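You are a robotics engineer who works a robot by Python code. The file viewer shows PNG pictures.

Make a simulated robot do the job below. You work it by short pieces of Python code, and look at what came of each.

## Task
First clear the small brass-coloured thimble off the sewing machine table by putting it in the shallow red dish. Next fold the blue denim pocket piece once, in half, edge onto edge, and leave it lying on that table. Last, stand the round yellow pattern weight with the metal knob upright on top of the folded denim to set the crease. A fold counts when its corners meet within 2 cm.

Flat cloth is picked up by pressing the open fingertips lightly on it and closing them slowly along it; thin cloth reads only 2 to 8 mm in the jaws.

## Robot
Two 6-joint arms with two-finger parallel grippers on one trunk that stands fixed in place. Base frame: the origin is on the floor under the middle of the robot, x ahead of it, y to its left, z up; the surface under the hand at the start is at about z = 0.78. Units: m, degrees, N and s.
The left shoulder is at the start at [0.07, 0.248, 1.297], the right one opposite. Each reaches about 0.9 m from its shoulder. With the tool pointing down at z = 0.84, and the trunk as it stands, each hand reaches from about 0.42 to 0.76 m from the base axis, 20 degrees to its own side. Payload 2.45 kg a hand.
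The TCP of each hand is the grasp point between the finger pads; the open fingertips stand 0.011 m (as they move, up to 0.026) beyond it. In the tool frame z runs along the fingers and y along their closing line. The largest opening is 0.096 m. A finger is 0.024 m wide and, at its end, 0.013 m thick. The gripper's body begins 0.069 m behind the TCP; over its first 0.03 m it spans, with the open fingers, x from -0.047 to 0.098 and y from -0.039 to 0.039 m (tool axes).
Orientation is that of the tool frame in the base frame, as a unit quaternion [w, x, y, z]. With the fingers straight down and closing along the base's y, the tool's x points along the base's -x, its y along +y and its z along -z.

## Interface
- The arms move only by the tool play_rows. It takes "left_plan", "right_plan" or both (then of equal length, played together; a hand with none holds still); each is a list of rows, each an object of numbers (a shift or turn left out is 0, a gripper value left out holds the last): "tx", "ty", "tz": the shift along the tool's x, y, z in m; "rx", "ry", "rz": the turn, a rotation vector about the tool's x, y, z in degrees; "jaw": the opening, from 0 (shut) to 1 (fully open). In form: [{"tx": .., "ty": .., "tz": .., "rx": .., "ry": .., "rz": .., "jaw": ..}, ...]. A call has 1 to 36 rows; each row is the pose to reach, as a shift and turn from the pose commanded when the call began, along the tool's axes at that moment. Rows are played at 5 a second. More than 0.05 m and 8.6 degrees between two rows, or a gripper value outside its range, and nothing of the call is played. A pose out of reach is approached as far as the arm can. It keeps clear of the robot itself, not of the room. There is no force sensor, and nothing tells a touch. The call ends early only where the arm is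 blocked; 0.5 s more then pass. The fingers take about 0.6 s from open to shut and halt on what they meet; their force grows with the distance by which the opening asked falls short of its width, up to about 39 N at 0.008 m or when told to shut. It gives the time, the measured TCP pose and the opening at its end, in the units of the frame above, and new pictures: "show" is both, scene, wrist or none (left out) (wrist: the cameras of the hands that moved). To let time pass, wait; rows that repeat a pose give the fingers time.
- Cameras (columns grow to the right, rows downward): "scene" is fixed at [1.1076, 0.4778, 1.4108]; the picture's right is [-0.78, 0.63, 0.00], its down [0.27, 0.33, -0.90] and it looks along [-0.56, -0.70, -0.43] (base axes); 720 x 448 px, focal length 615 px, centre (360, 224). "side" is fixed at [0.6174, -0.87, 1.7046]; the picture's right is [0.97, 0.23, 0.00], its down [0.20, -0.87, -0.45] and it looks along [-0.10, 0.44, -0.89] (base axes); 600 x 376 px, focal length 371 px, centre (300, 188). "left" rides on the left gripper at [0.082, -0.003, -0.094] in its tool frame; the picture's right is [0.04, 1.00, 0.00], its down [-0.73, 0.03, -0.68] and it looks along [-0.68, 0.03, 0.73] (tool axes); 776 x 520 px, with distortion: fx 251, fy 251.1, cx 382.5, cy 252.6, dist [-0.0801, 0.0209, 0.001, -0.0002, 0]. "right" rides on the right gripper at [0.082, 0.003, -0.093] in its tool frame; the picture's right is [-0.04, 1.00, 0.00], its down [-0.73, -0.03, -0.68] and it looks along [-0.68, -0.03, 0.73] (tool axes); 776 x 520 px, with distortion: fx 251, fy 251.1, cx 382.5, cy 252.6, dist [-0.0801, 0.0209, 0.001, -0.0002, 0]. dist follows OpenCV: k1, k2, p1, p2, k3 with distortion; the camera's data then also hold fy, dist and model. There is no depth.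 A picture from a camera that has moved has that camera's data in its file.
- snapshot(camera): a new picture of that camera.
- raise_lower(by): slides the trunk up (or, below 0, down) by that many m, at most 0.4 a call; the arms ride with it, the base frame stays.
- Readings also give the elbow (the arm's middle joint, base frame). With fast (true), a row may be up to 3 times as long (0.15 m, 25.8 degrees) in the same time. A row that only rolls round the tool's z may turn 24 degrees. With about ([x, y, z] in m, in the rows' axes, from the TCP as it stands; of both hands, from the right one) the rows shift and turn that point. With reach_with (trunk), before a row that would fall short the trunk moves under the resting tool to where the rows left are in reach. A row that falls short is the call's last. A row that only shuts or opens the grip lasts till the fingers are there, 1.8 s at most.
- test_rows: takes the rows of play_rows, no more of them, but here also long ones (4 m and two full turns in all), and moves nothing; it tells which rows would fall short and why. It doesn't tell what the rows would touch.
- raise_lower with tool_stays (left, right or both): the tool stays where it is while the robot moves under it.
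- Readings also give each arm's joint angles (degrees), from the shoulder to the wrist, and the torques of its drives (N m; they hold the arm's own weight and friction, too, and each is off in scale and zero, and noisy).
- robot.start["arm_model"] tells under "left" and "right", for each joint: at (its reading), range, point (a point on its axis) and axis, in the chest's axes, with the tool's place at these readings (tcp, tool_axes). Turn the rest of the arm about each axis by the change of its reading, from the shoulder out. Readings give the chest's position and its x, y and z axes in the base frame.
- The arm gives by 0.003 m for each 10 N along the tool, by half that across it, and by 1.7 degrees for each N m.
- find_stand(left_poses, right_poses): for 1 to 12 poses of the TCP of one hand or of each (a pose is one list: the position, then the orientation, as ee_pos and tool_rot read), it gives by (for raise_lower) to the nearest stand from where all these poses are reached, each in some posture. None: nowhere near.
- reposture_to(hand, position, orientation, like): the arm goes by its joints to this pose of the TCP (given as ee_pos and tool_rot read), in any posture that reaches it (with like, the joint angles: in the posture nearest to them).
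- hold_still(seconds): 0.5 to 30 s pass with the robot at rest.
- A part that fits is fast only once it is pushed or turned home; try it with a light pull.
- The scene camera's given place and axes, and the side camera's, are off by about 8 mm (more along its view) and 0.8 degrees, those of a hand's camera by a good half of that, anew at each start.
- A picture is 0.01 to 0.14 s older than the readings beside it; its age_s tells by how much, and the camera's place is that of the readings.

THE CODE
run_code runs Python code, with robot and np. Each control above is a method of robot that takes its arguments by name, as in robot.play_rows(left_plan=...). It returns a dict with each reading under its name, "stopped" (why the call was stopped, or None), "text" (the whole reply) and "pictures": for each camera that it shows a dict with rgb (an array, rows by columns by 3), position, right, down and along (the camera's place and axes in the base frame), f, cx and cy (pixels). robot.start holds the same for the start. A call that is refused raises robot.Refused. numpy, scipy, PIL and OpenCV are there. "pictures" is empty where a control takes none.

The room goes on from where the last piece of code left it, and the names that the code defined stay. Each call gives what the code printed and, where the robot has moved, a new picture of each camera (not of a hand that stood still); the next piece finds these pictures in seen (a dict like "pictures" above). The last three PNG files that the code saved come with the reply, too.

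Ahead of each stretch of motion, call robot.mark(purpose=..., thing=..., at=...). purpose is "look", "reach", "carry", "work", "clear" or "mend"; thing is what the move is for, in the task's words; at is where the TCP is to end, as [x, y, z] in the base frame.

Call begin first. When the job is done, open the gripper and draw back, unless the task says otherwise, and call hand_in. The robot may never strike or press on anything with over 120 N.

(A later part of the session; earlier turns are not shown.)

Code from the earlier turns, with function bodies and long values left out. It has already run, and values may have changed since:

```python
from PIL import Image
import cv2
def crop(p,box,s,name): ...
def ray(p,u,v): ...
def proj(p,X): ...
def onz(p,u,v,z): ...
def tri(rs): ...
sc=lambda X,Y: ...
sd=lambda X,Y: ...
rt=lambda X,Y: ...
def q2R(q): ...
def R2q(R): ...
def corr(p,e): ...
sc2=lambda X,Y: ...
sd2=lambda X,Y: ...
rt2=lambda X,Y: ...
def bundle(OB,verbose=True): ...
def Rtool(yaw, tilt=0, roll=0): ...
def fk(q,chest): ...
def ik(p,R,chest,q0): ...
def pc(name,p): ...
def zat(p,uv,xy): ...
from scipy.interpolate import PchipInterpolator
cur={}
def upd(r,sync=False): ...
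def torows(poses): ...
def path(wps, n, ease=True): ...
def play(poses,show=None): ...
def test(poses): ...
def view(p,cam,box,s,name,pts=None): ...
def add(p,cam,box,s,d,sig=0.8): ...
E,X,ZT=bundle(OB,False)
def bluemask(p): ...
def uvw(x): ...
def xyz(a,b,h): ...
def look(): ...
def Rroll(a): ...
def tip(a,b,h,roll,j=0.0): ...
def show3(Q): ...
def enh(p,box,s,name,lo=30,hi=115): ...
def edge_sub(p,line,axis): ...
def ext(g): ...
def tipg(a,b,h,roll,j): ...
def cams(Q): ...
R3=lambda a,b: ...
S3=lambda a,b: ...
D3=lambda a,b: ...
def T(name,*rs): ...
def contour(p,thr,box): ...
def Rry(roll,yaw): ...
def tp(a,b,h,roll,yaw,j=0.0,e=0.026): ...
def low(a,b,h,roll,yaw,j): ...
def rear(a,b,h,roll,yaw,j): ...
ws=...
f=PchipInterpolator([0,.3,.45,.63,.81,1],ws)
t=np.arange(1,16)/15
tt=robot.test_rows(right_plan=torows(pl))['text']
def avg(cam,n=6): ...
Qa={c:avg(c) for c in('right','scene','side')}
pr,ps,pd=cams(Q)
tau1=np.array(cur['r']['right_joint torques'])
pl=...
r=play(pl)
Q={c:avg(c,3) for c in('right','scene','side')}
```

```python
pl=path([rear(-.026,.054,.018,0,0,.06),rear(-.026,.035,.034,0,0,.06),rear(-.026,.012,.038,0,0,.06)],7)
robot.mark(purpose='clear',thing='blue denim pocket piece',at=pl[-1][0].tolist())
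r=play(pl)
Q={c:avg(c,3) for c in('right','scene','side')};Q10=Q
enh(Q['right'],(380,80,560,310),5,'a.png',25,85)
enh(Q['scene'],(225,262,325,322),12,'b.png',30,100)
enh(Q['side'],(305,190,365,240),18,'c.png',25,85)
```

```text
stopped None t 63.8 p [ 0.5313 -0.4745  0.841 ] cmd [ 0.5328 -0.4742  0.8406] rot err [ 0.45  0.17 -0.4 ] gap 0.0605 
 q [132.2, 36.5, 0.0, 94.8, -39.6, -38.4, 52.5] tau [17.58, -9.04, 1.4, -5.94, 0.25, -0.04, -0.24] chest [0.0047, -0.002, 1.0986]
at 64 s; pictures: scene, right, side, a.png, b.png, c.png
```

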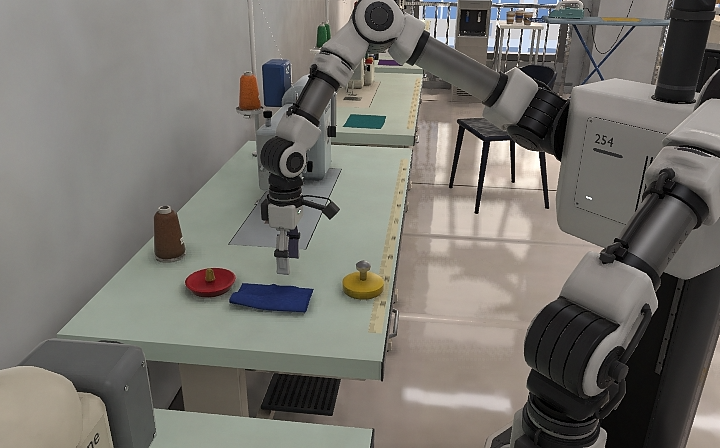

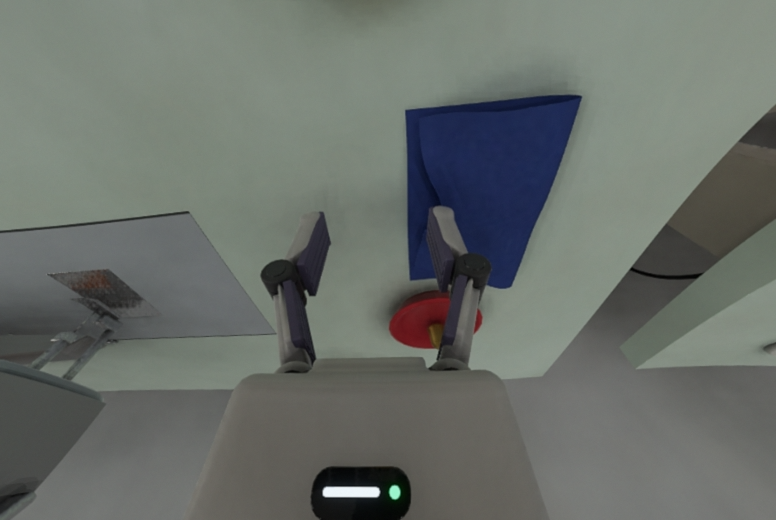

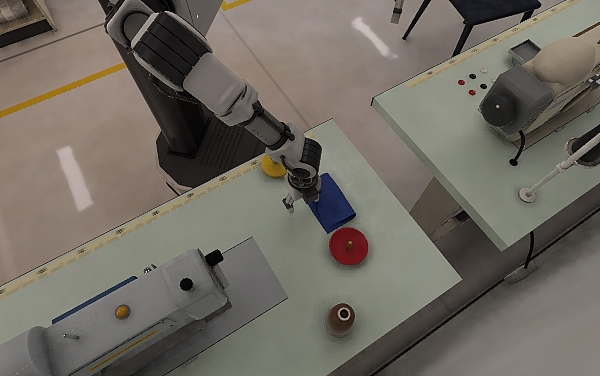

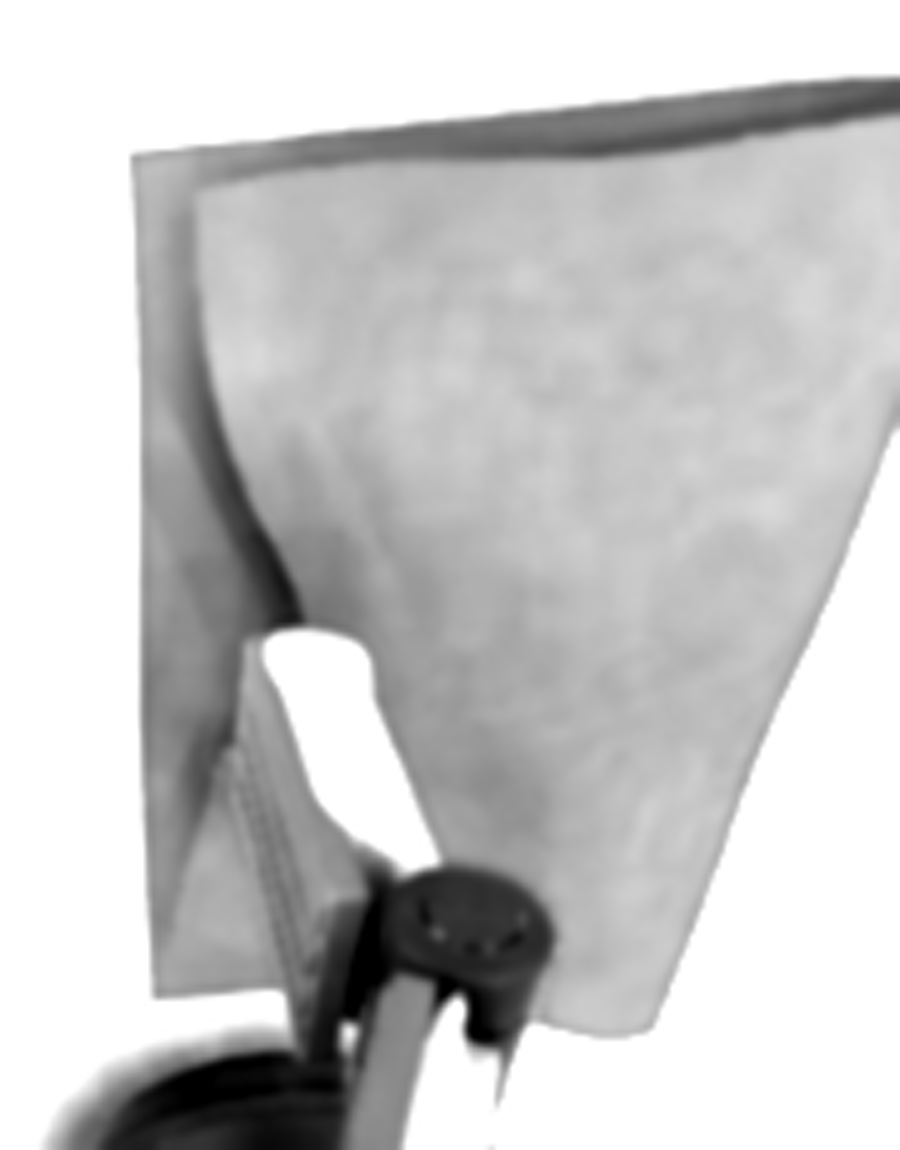

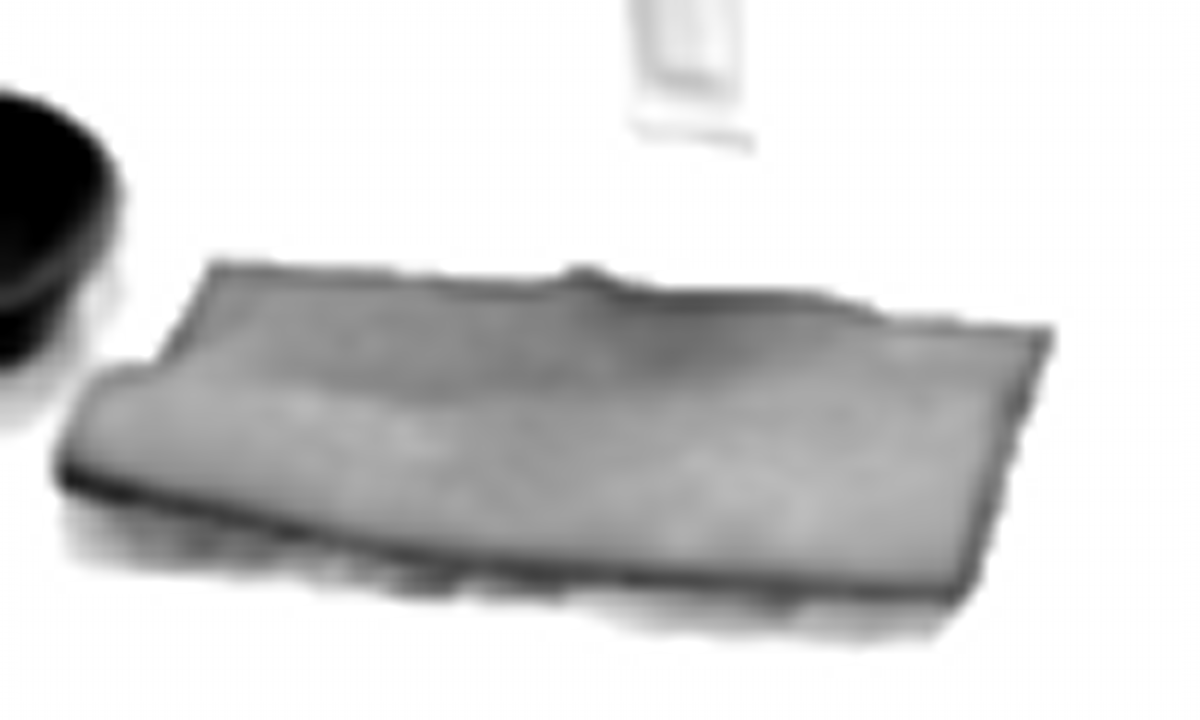

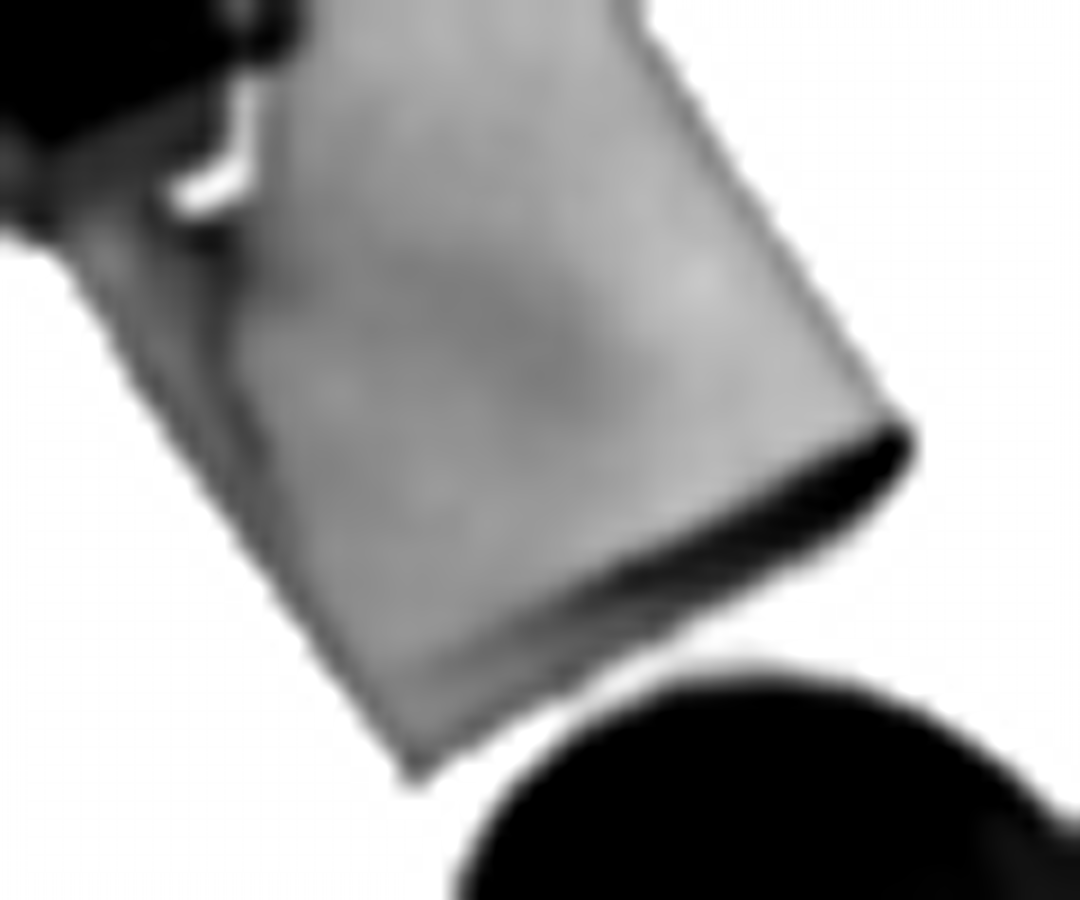

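```python
Q={c:avg(c,10) for c in('right','scene','side')};Q10=Q
pr,ps,pd=cams(Q)
def enh2(p,box,s,name,lo,hi,bl=0.5):
    a=p['rgb'][box[1]:box[3],box[0]:box[2]].astype(np.float32)
    g=cv2.GaussianBlur(a[...,2],(0,0),bl);g=np.clip((g-lo)/(hi-lo),0,1)*255
    Image.fromarray(cv2.resize(g,None,fx=s,fy=s,interpolation=cv2.INTER_CUBIC).clip(0,255).astype(np.uint8)).save(name)
enh2(Q['right'],(402,235,442,285),18,'a.png',55,90)
enh2(Q['side'],(318,212,348,238),30,'b.png',45,85)
W=lambda a,b:(380+a/5-.5,80+b/5-.5);SD=lambda a,b:(305+a/18,190+b/18)
print('A',uvw(onz(pr,*W(131,154),ZT+.001)),'D',uvw(onz(pr,*W(196,190),ZT+.003)))
print('B',uvw(onz(pr,*W(153,998),ZT+.001)),'C',uvw(onz(pr,*W(163,945),ZT+.003)))
print('side B',uvw(onz(pd,*SD(413,792),ZT+.001)),'C',uvw(onz(pd,*SD(370,695),ZT+.003)))
T('FA',ray(pr,581.5,96),ray(ps,225+965/12,262+590/12))
T('FB',ray(pr,*W(655,1028)),ray(ps,225+52/12,262+470/12),ray(pd,*SD(917,440)))
print('wave',uvw(onz(pd,*SD(235,260),ZT+.014)))
```

```text
A [-0.0151 -0.0422  0.001 ] D [-0.0226 -0.0385  0.003 ]
B [-0.0207  0.1039  0.001 ] C [-0.0219  0.0873  0.003 ]
side B [-0.0218  0.1044  0.001 ] C [-0.0235  0.0891  0.003 ]
FA [-0.1113 -0.0496  0.0081] [0.0009, 0.0009]
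FB [-0.1111  0.0981  0.0152] [0.0024, 0.0021, 0.0012]
wave [-0.038   0.0234  0.014 ]
at 64 s; pictures: a.png, b.png
```

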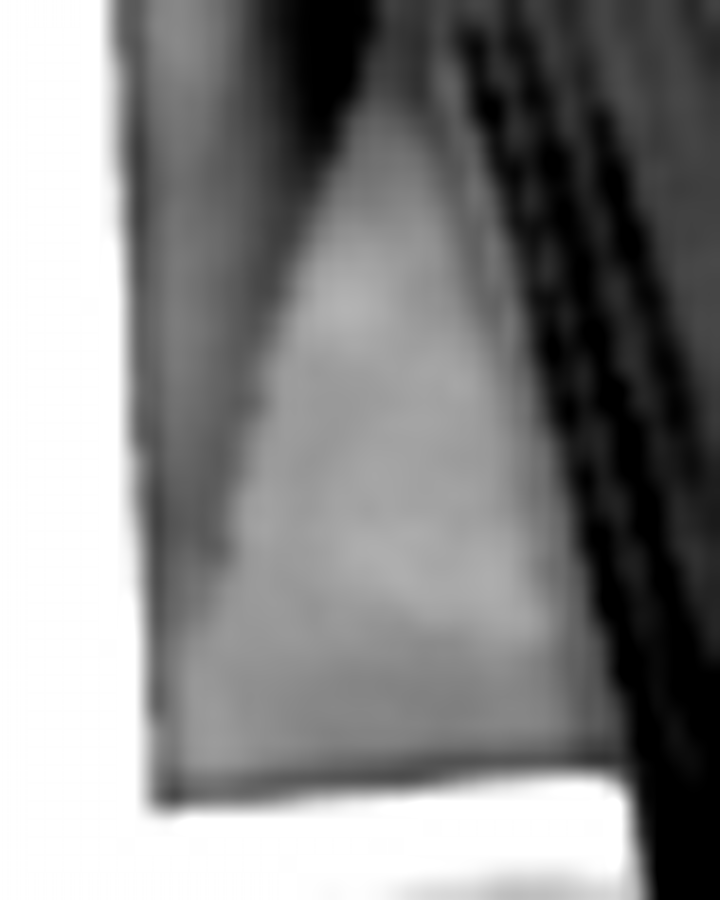

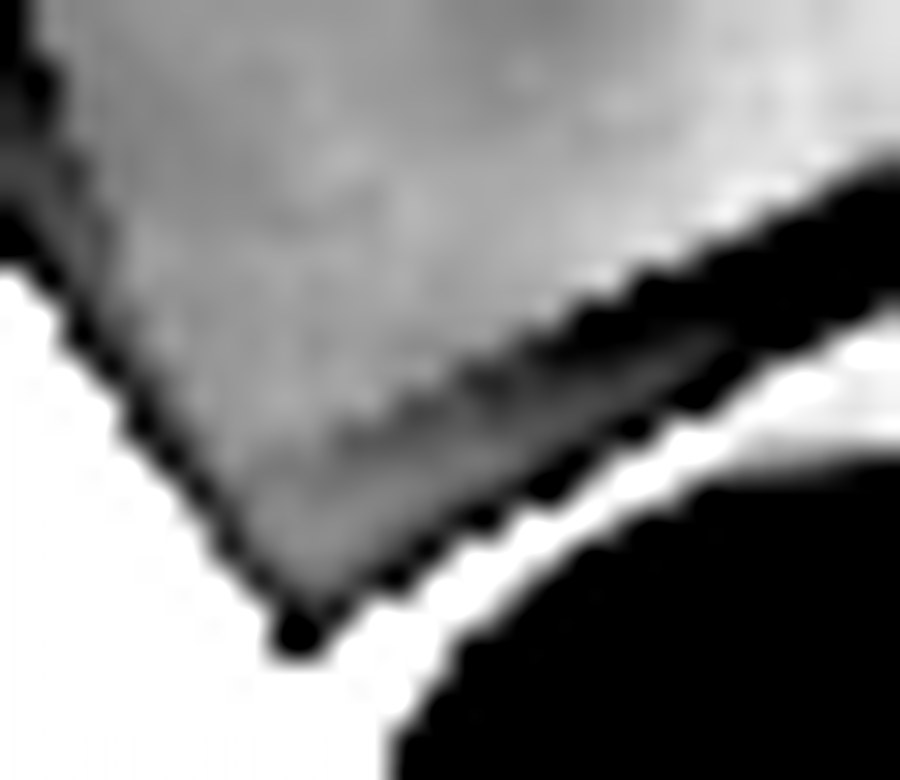

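```python
cur['cp']=cur['p'].copy();cur['cR']=cur['R'].copy()
def ctr(a,b,h,yaw,j):
    R=Rry(0,yaw);return (xyz(a,b,h)-R[:,2]*(ext(j)+0.0005),R,j)
pl=path([ctr(-.030,.021,.026,78,.056),ctr(-.035,.024,.010,92,.056)],16)+[ctr(-.035,.024,h,92,.056) for h in(.006,.003,.0008)]
tt=robot.test_rows(right_plan=torows(pl))['text'];print(tt);assert 'every row' in tt
robot.mark(purpose='work',thing='blue denim pocket piece',at=pl[-1][0].tolist())
r=play(pl);print(uvw(cur['p']),uvw(cur['cp']))
Q={c:avg(c,3) for c in('right','scene','side')};Q11=Q
enh2(Q['right'],(220,150,540,320),4,'a.png',35,100)
```

```text
every row is in reach
stopped None t 67.9 p [ 0.5694 -0.4571  0.8063] cmd [ 0.5698 -0.457   0.8041] rot err [-0.21 -0.09  0.06] gap 0.0563 
 q [123.0, 29.1, 0.0, 87.0, -27.4, -35.2, -46.3] tau [17.6, -6.36, 1.71, -5.0, 0.28, 0.02, -0.18] chest [0.0046, -0.0017, 1.0988]
[-0.0346  0.0238  0.0272] [-0.035  0.024  0.025]
at 68 s; pictures: scene, right, side, a.png
```

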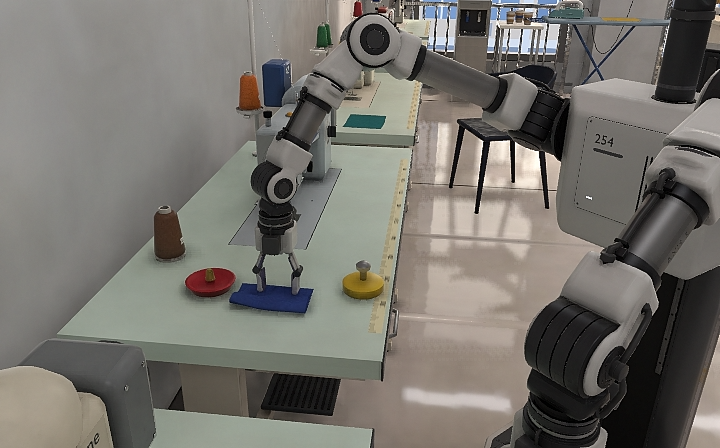

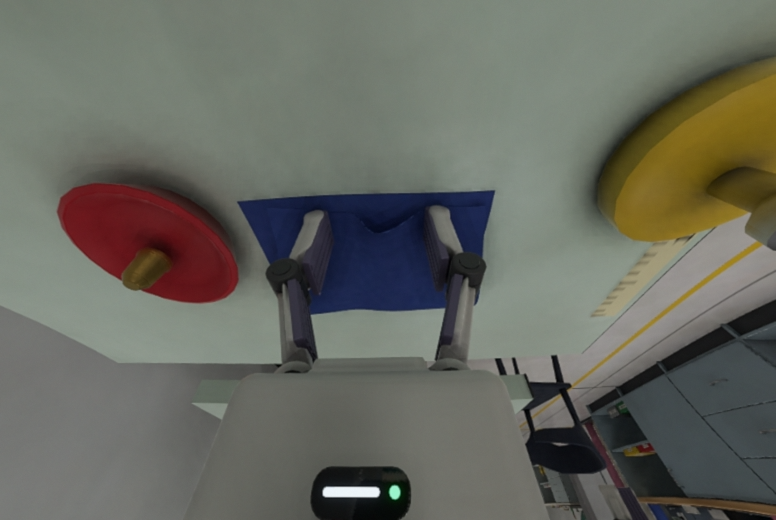

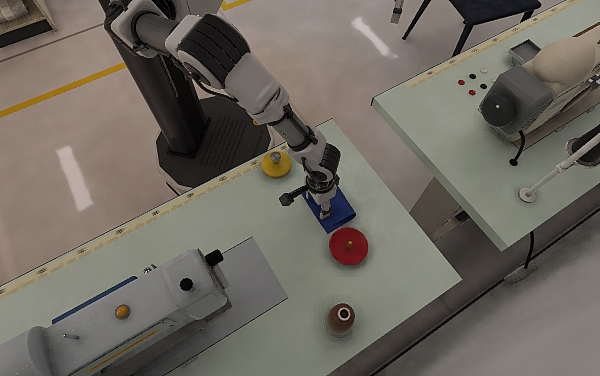

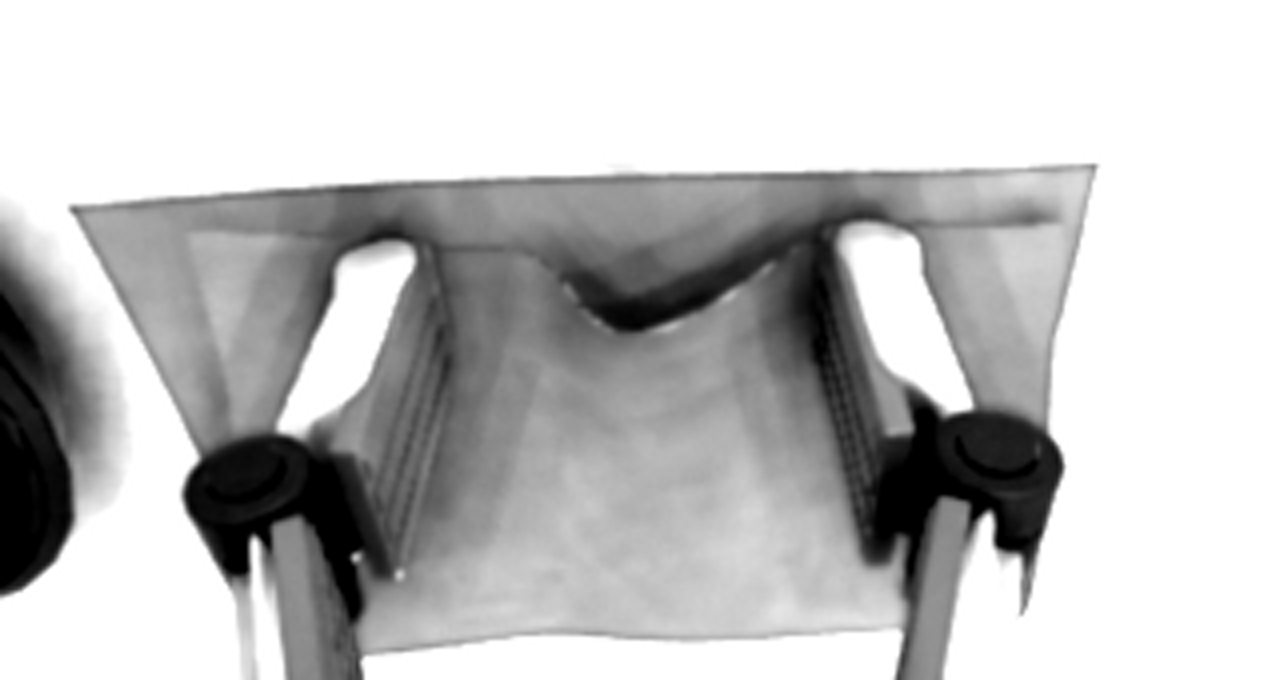

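```python
pl=[ctr(-.035,.024+0.006*s,.0003,92,.056+0.020*s) for s in np.arange(1,6)/5]
robot.mark(purpose='work',thing='blue denim pocket piece',at=pl[-1][0].tolist())
r=play(pl);print(uvw(cur['p']),uvw(cur['cp']))
Q={c:avg(c,3) for c in('right','scene','side')};Q12=Q
enh2(Q['right'],(220,150,540,320),4,'a.png',35,100)
```

```text
stopped None t 69.2 p [ 0.5743 -0.4622  0.8006] cmd [ 0.5738 -0.4615  0.799 ] rot err [0.11 0.04 0.06] gap 0.0765 
 q [121.6, 29.3, 0.0, 84.9, -25.6, -36.0, -48.6] tau [18.04, -5.3, 1.71, -5.76, 0.09, 0.14, -0.17] chest [0.0054, 0.0003, 1.0993]
[-0.0349  0.0308  0.0215] [-0.035   0.03    0.0199]
at 69 s; pictures: scene, right, side, a.png
```

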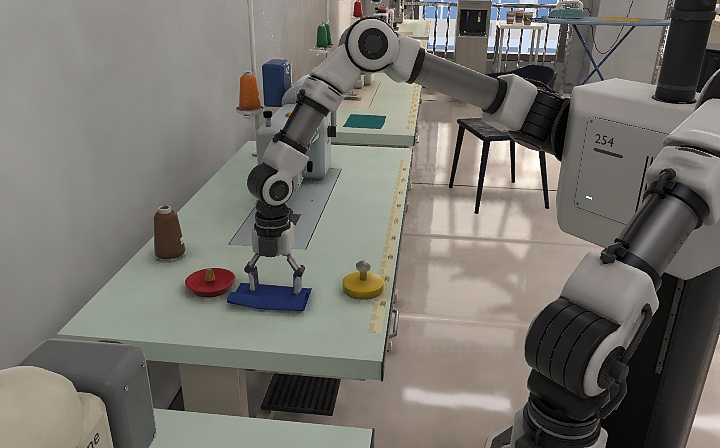

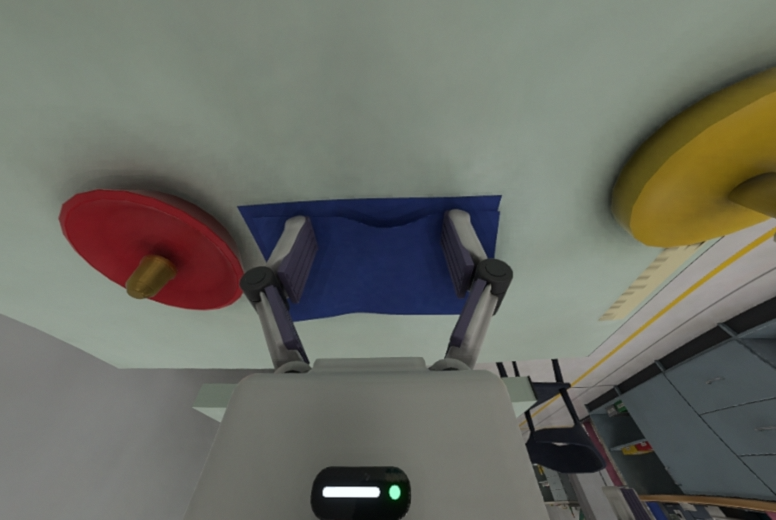

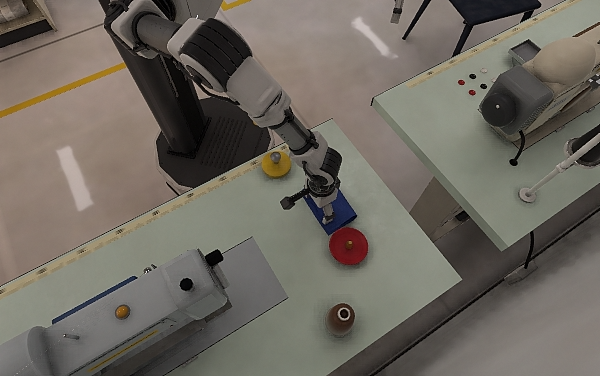

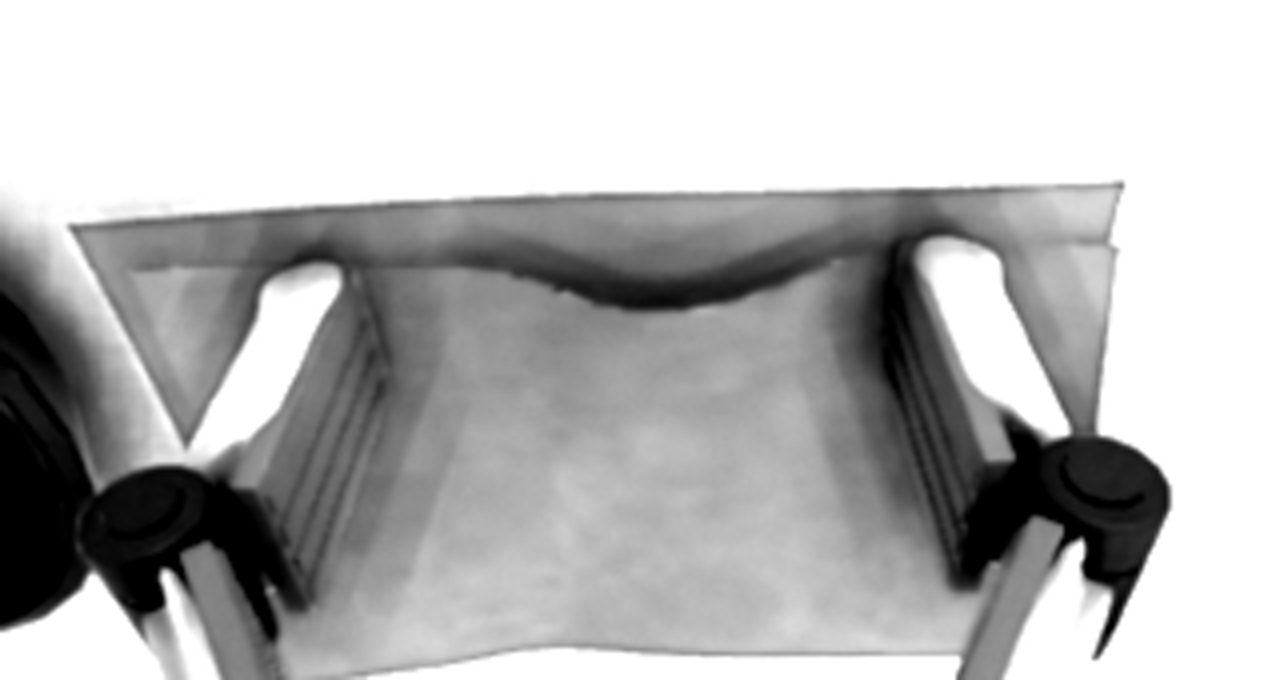

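```python
pr,ps,pd=cams(Q)
W=lambda a,b:(220+a/4-.5,150+b/4-.5)
K={k:uvw(onz(pr,*W(*t),ZT+h)) for k,t,h in(('A',(1124,183),.001),('D',(1117,246),.003),('B',(70,226),.001),('C',(130,272),.003))}
print(K,np.linalg.norm(K['A']-K['D']),np.linalg.norm(K['B']-K['C']))
kn=X['knob'].copy();print(kn)
view(Q['scene'] if Q['scene']['rgb'].dtype==np.uint8 else dict(Q['scene'],rgb=Q['scene']['rgb'].astype(np.uint8)),'scene',(335,250,395,305),14,'a.png',{'k':kn,'d':[kn[0],kn[1],ZT+.017]})
chest=np.array(cur['r']['chest position']);q=np.array(cur['r']['right_joint angles'])
for yaw in(92,70,48):
  for z in(0.885,0.838):
    p=np.array([kn[0],kn[1],z]);qq,e=ik(p,Rry(0,yaw),chest,q);pts=fk(qq,chest)[2];print(yaw,z,qq.round(),round(e,1),pts[3])
```

```text
{'A': array([-0.0132, -0.0391,  0.001 ]), 'D': array([-0.0221, -0.0401,  0.003 ]), 'B': array([-0.0185,  0.1074,  0.001 ]), 'C': array([-0.0251,  0.1001,  0.003 ])} 0.009148552080003996 0.01004619039475696
[ 0.4309 -0.3602  0.832 ]
92 0.885 [146.  31.   0. 125. -57. -30.  -9.] 0.0 [ 0.2754 -0.4375  1.3517]
92 0.838 [139.  30.   0. 124. -66. -24.  -1.] 0.0 [ 0.3091 -0.4343  1.3229]
70 0.885 [146.  31.   0. 125. -57. -30.  13.] 0.0 [ 0.2755 -0.4375  1.3517]
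70 0.838 [139.  30.   0. 124. -66. -24.  21.] 0.0 [ 0.3091 -0.4343  1.3229]
48 0.885 [146.  31.   0. 125. -57. -30.  35.] 0.0 [ 0.2755 -0.4375  1.3517]
48 0.838 [139.  30.   0. 124. -66. -24.  43.] 0.0 [ 0.3091 -0.4343  1.3229]
at 69 s; pictures: a.png
```

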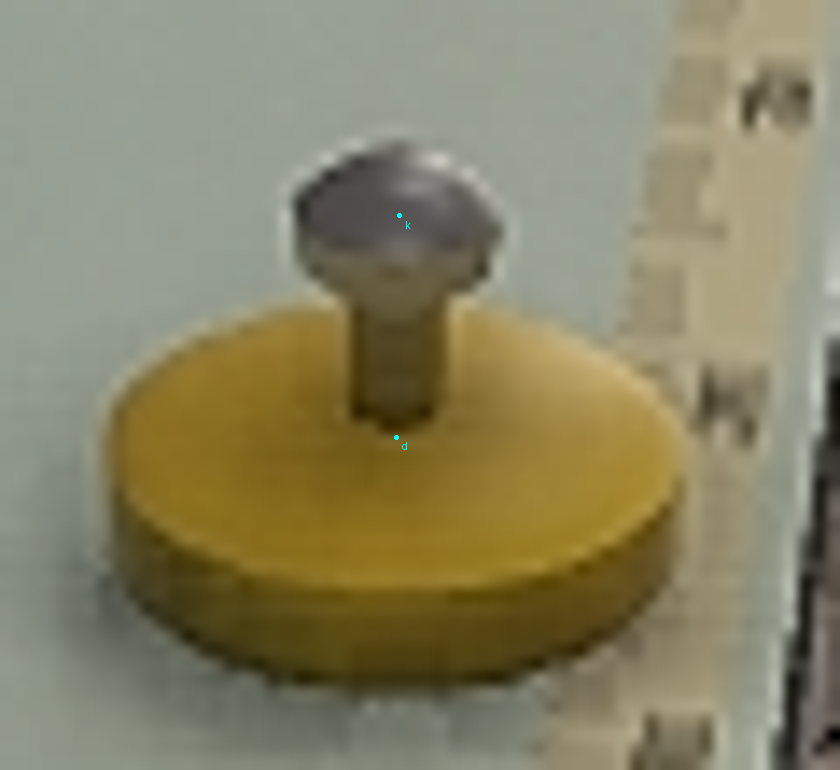

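```python
Rw=Rry(0,92)
p0=cur['cp'].copy();pre=np.array([kn[0],kn[1],0.874])
mid=p0*0.55+pre*0.45;mid[2]=0.884
pl=path([(p0+[0,0,0.022],Rw,0.076),(p0*0.85+pre*0.15+[0,0,0.048],Rw,0.072),(mid,Rw,0.066),(pre,Rw,0.06)],12)
for p,_,j in pl:print(uvw(p),round(j,3))
tt=robot.test_rows(right_plan=torows(pl))['text'];print(tt);assert 'every row' in tt
robot.mark(purpose='reach',thing='yellow pattern weight',at=pre.tolist())
r=play(pl)
Q=look();Q13=Q
view(Q['right'],'right',(260,80,500,320),4,'a.png',{'k':kn,'d':[kn[0],kn[1],ZT+.02]})
Qs={c:avg(c,5) for c in('scene','side')}
enh2(Qs['side'],(295,165,365,240),14,'b.png',30,90)
```

```text
[-0.035   0.03    0.0293] 0.076
[-0.035   0.03    0.0426] 0.076
[-0.0336  0.0236  0.0589] 0.075
[-0.0301  0.0082  0.0758] 0.073
[-0.026  -0.0101  0.0904] 0.07
[-0.0208 -0.0332  0.1025] 0.067
[-0.0155 -0.0567  0.1049] 0.065
[-0.0104 -0.0793  0.1045] 0.063
[-0.0057 -0.1     0.103 ] 0.062
[-0.0017 -0.1179  0.1005] 0.061
[ 0.0014 -0.1317  0.0975] 0.06
[ 0.0035 -0.1409  0.0949] 0.06
every row is in reach
stopped None t 72.5 p [ 0.4303 -0.3604  0.8728] cmd [ 0.4309 -0.3602  0.874 ] rot err [-0.11 -0.04  0.32] gap 0.0607 
 q [144.9, 30.1, 0.0, 125.6, -60.1, -28.4, -5.9] tau [14.15, -7.14, 1.72, -4.2, 0.12, 0.01, -0.15] chest [0.0053, 0.0001, 1.0992]
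at 73 s; pictures: scene, right, side, a.png, b.png
```

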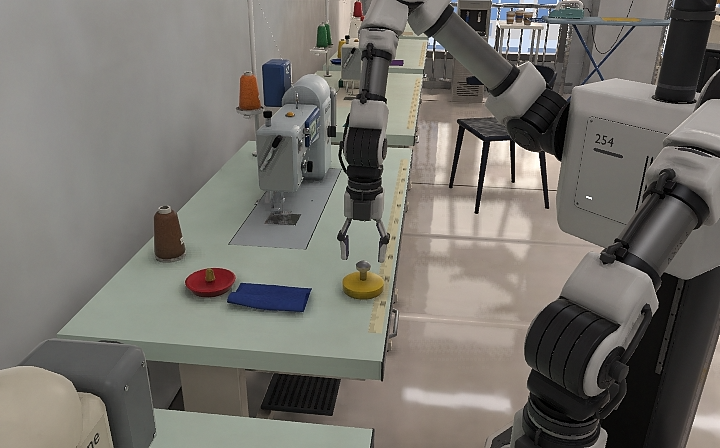

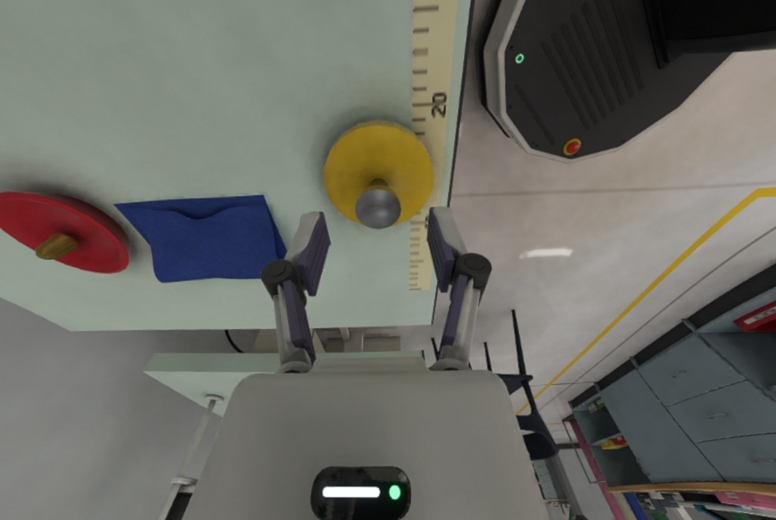

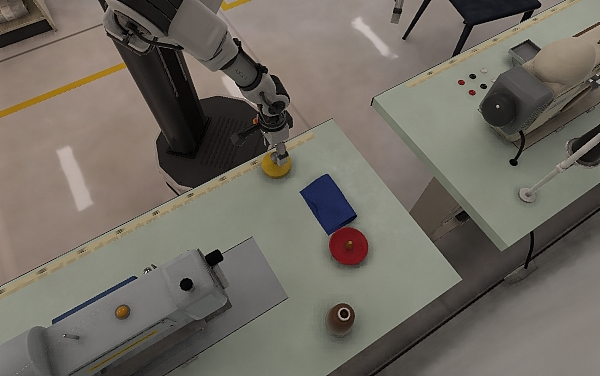

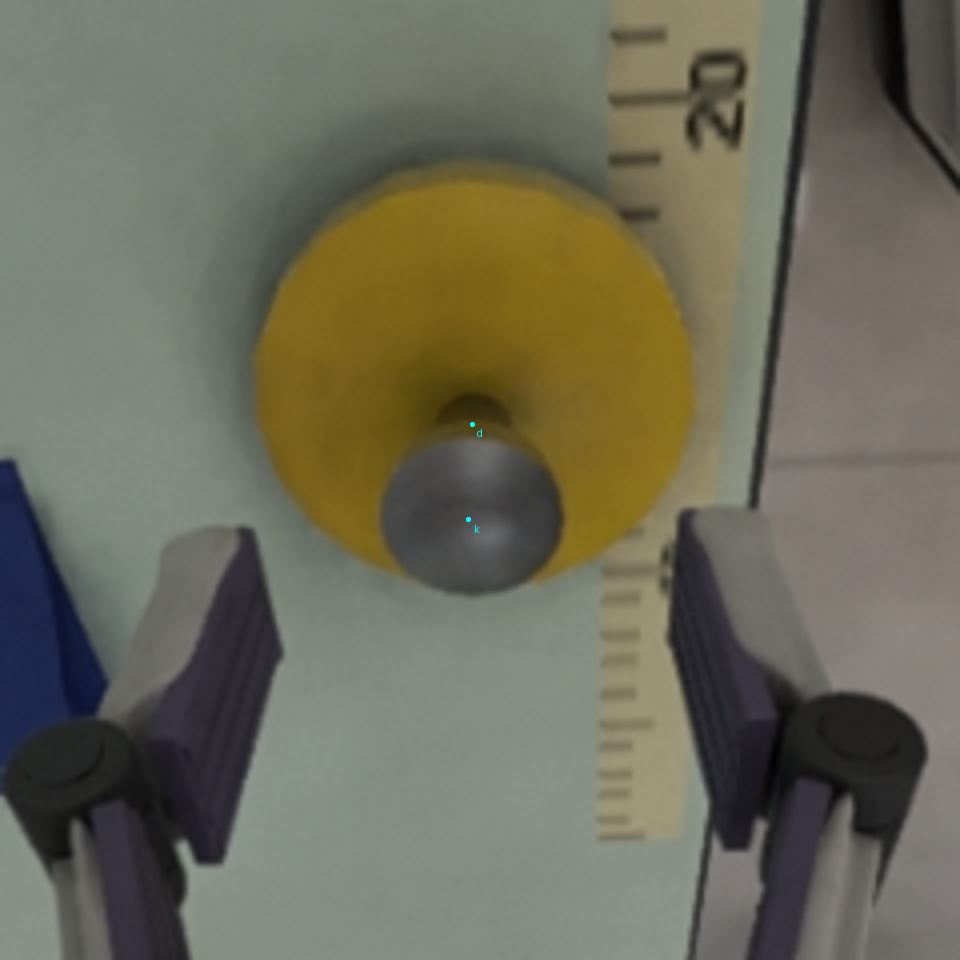

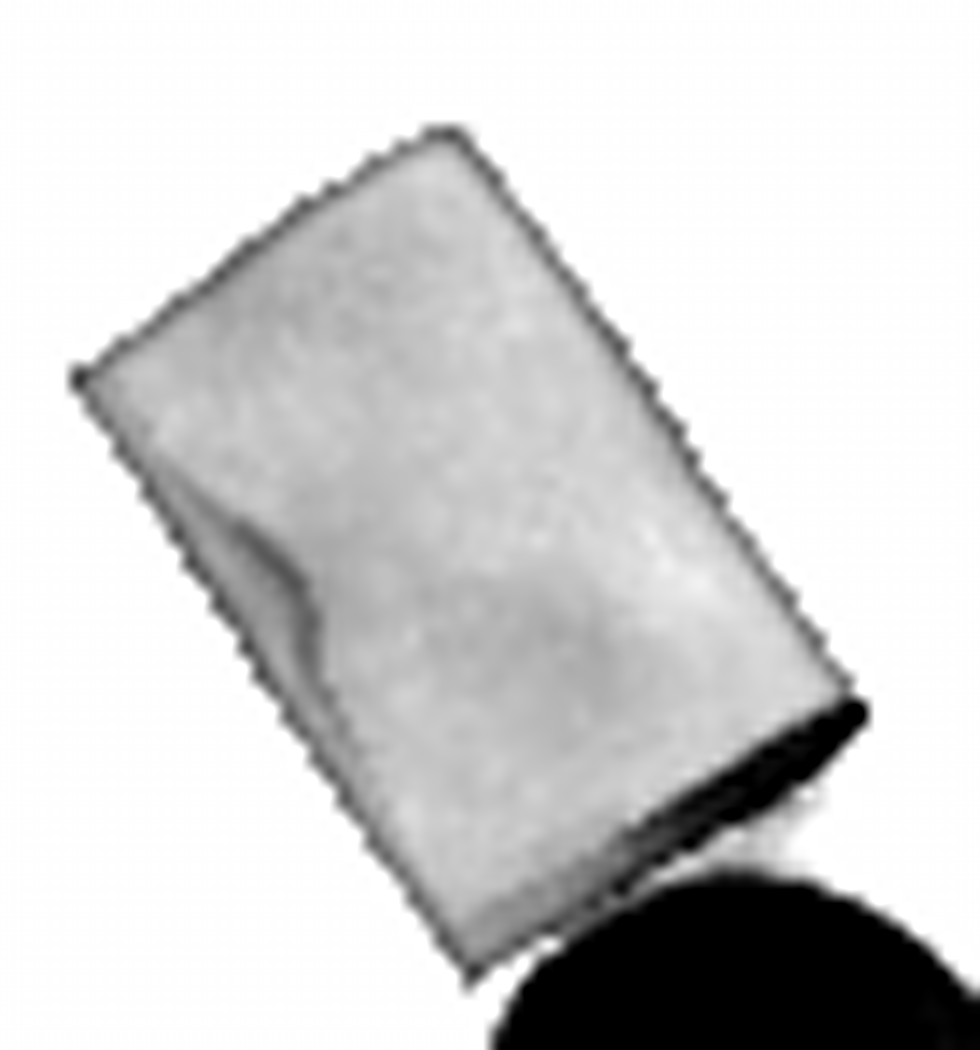

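```python
pr,ps,pd=cams(Q);SD=lambda a,b:(295+a/14,165+b/14)
cs4=[uvw(onz(pd,*SD(*t),ZT+h)) for t,h in(((68,375),.001),((468,988),.001),((450,125),.01),((870,712),.015))]
print(cs4,np.mean(cs4,0))
print('wrist A,B',uvw(onz(pr,263.5,195,ZT+.001)),uvw(onz(pr,113.5,205,ZT+.001)))
k2=onz(pr,260+473/4-.5,80+515/4-.5,0.832);print(k2)
gw=np.array([k2[0],k2[1],0.839])+(cur['cp']-cur['p'])*[1,1,0]
robot.mark(purpose='reach',thing='yellow pattern weight',at=gw.tolist())
r=play(path([(gw,Rw,0.05)],5)+[(gw,Rw,0.036),(gw,Rw,0.0)])
```

```text
[array([-0.0164, -0.0387,  0.001 ]), array([-0.0207,  0.1087,  0.001 ]), array([-0.1082, -0.0471,  0.01  ]), array([-0.1117,  0.1017,  0.015 ])] [-0.0643  0.0312  0.0068]
wrist A,B [-0.0138 -0.0404  0.001 ] [-0.0202  0.1094  0.001 ]
[ 0.4298 -0.3602  0.832 ]
stopped None t 74.8 p [ 0.4298 -0.3592  0.8381] cmd [ 0.4304 -0.36    0.839 ] rot err [-0.09  0.21  0.32] gap 0.0289 
 q [139.1, 29.8, 0.0, 124.9, -66.6, -24.2, -0.2] tau [15.26, -6.51, 1.69, -2.92, 0.11, 0.21, -0.1] chest [0.0051, 0.0001, 1.0993]
at 75 s; pictures: scene, right, side
```

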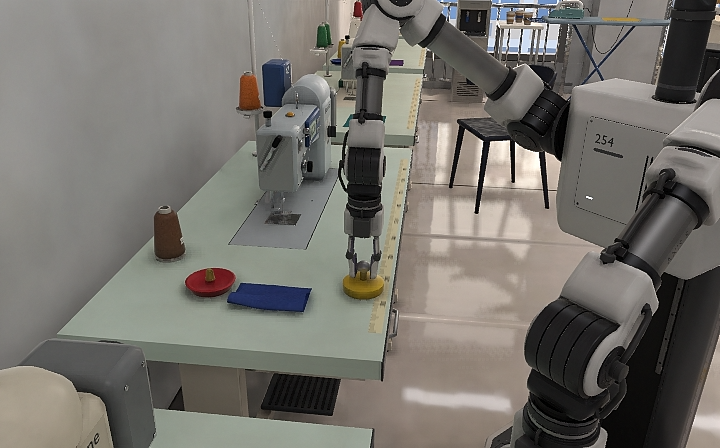

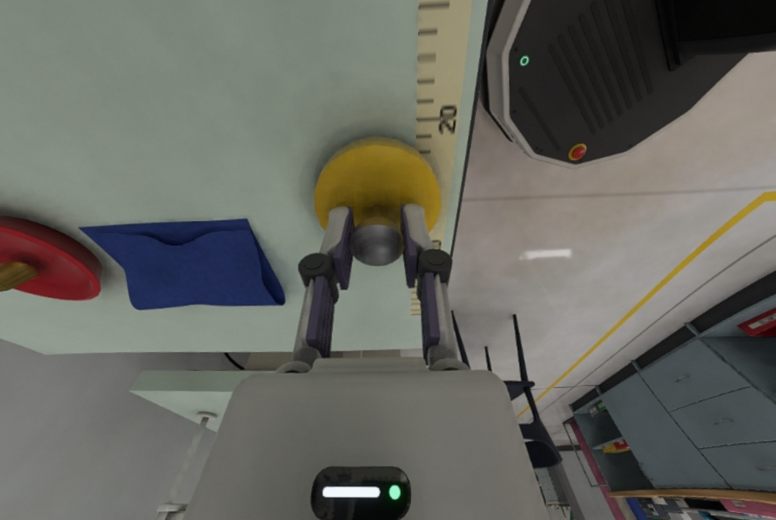

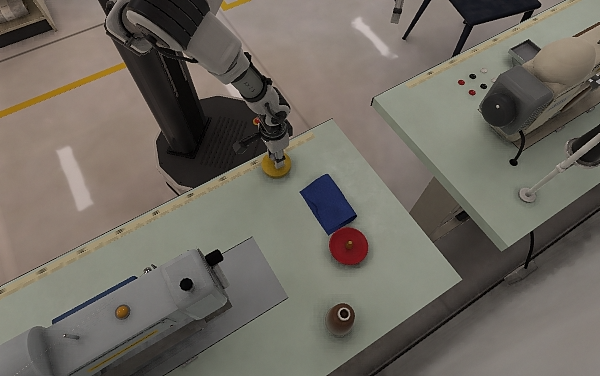

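```python
zpick=cur['p'][2];tauw=np.array(cur['r']['right_joint torques'])
tgt=xyz(-0.067,0.031,0);tgt[2]=zpick
ov=tgt+[0,0,0.036]
pl=path([(gw+[0.002,-0.001,0.025],Rw,0.0),(gw*0.75+tgt*0.25+[0,0,0.054],Rw,0.0),(gw*0.2+tgt*0.8+[0,0,0.054],Rw,0.0),(ov,Rw,0.0)],14)
tt=robot.test_rows(right_plan=torows(pl))['text'];print(tt);assert 'every row' in tt
robot.mark(purpose='carry',thing='yellow pattern weight',at=ov.tolist())
r=play(pl);print(uvw(cur['p']),uvw(cur['cp']))
Q=look();show3(Q)
```

```text
every row is in reach
stopped None t 78.8 p [ 0.5981 -0.4394  0.8737] cmd [ 0.5983 -0.4408  0.8741] rot err [-0.02  0.36  0.17] gap 0.0289 
 q [128.4, 25.3, 0.0, 83.2, -22.4, -44.5, -48.3] tau [25.02, -7.87, 1.7, -8.74, 0.18, -0.04, -0.16] chest [0.0055, -0.0021, 1.0993]
[-0.0678  0.0298  0.0946] [-0.067  0.031  0.095]
at 79 s; pictures: scene, right, side, a.png, b.png, c.png
```

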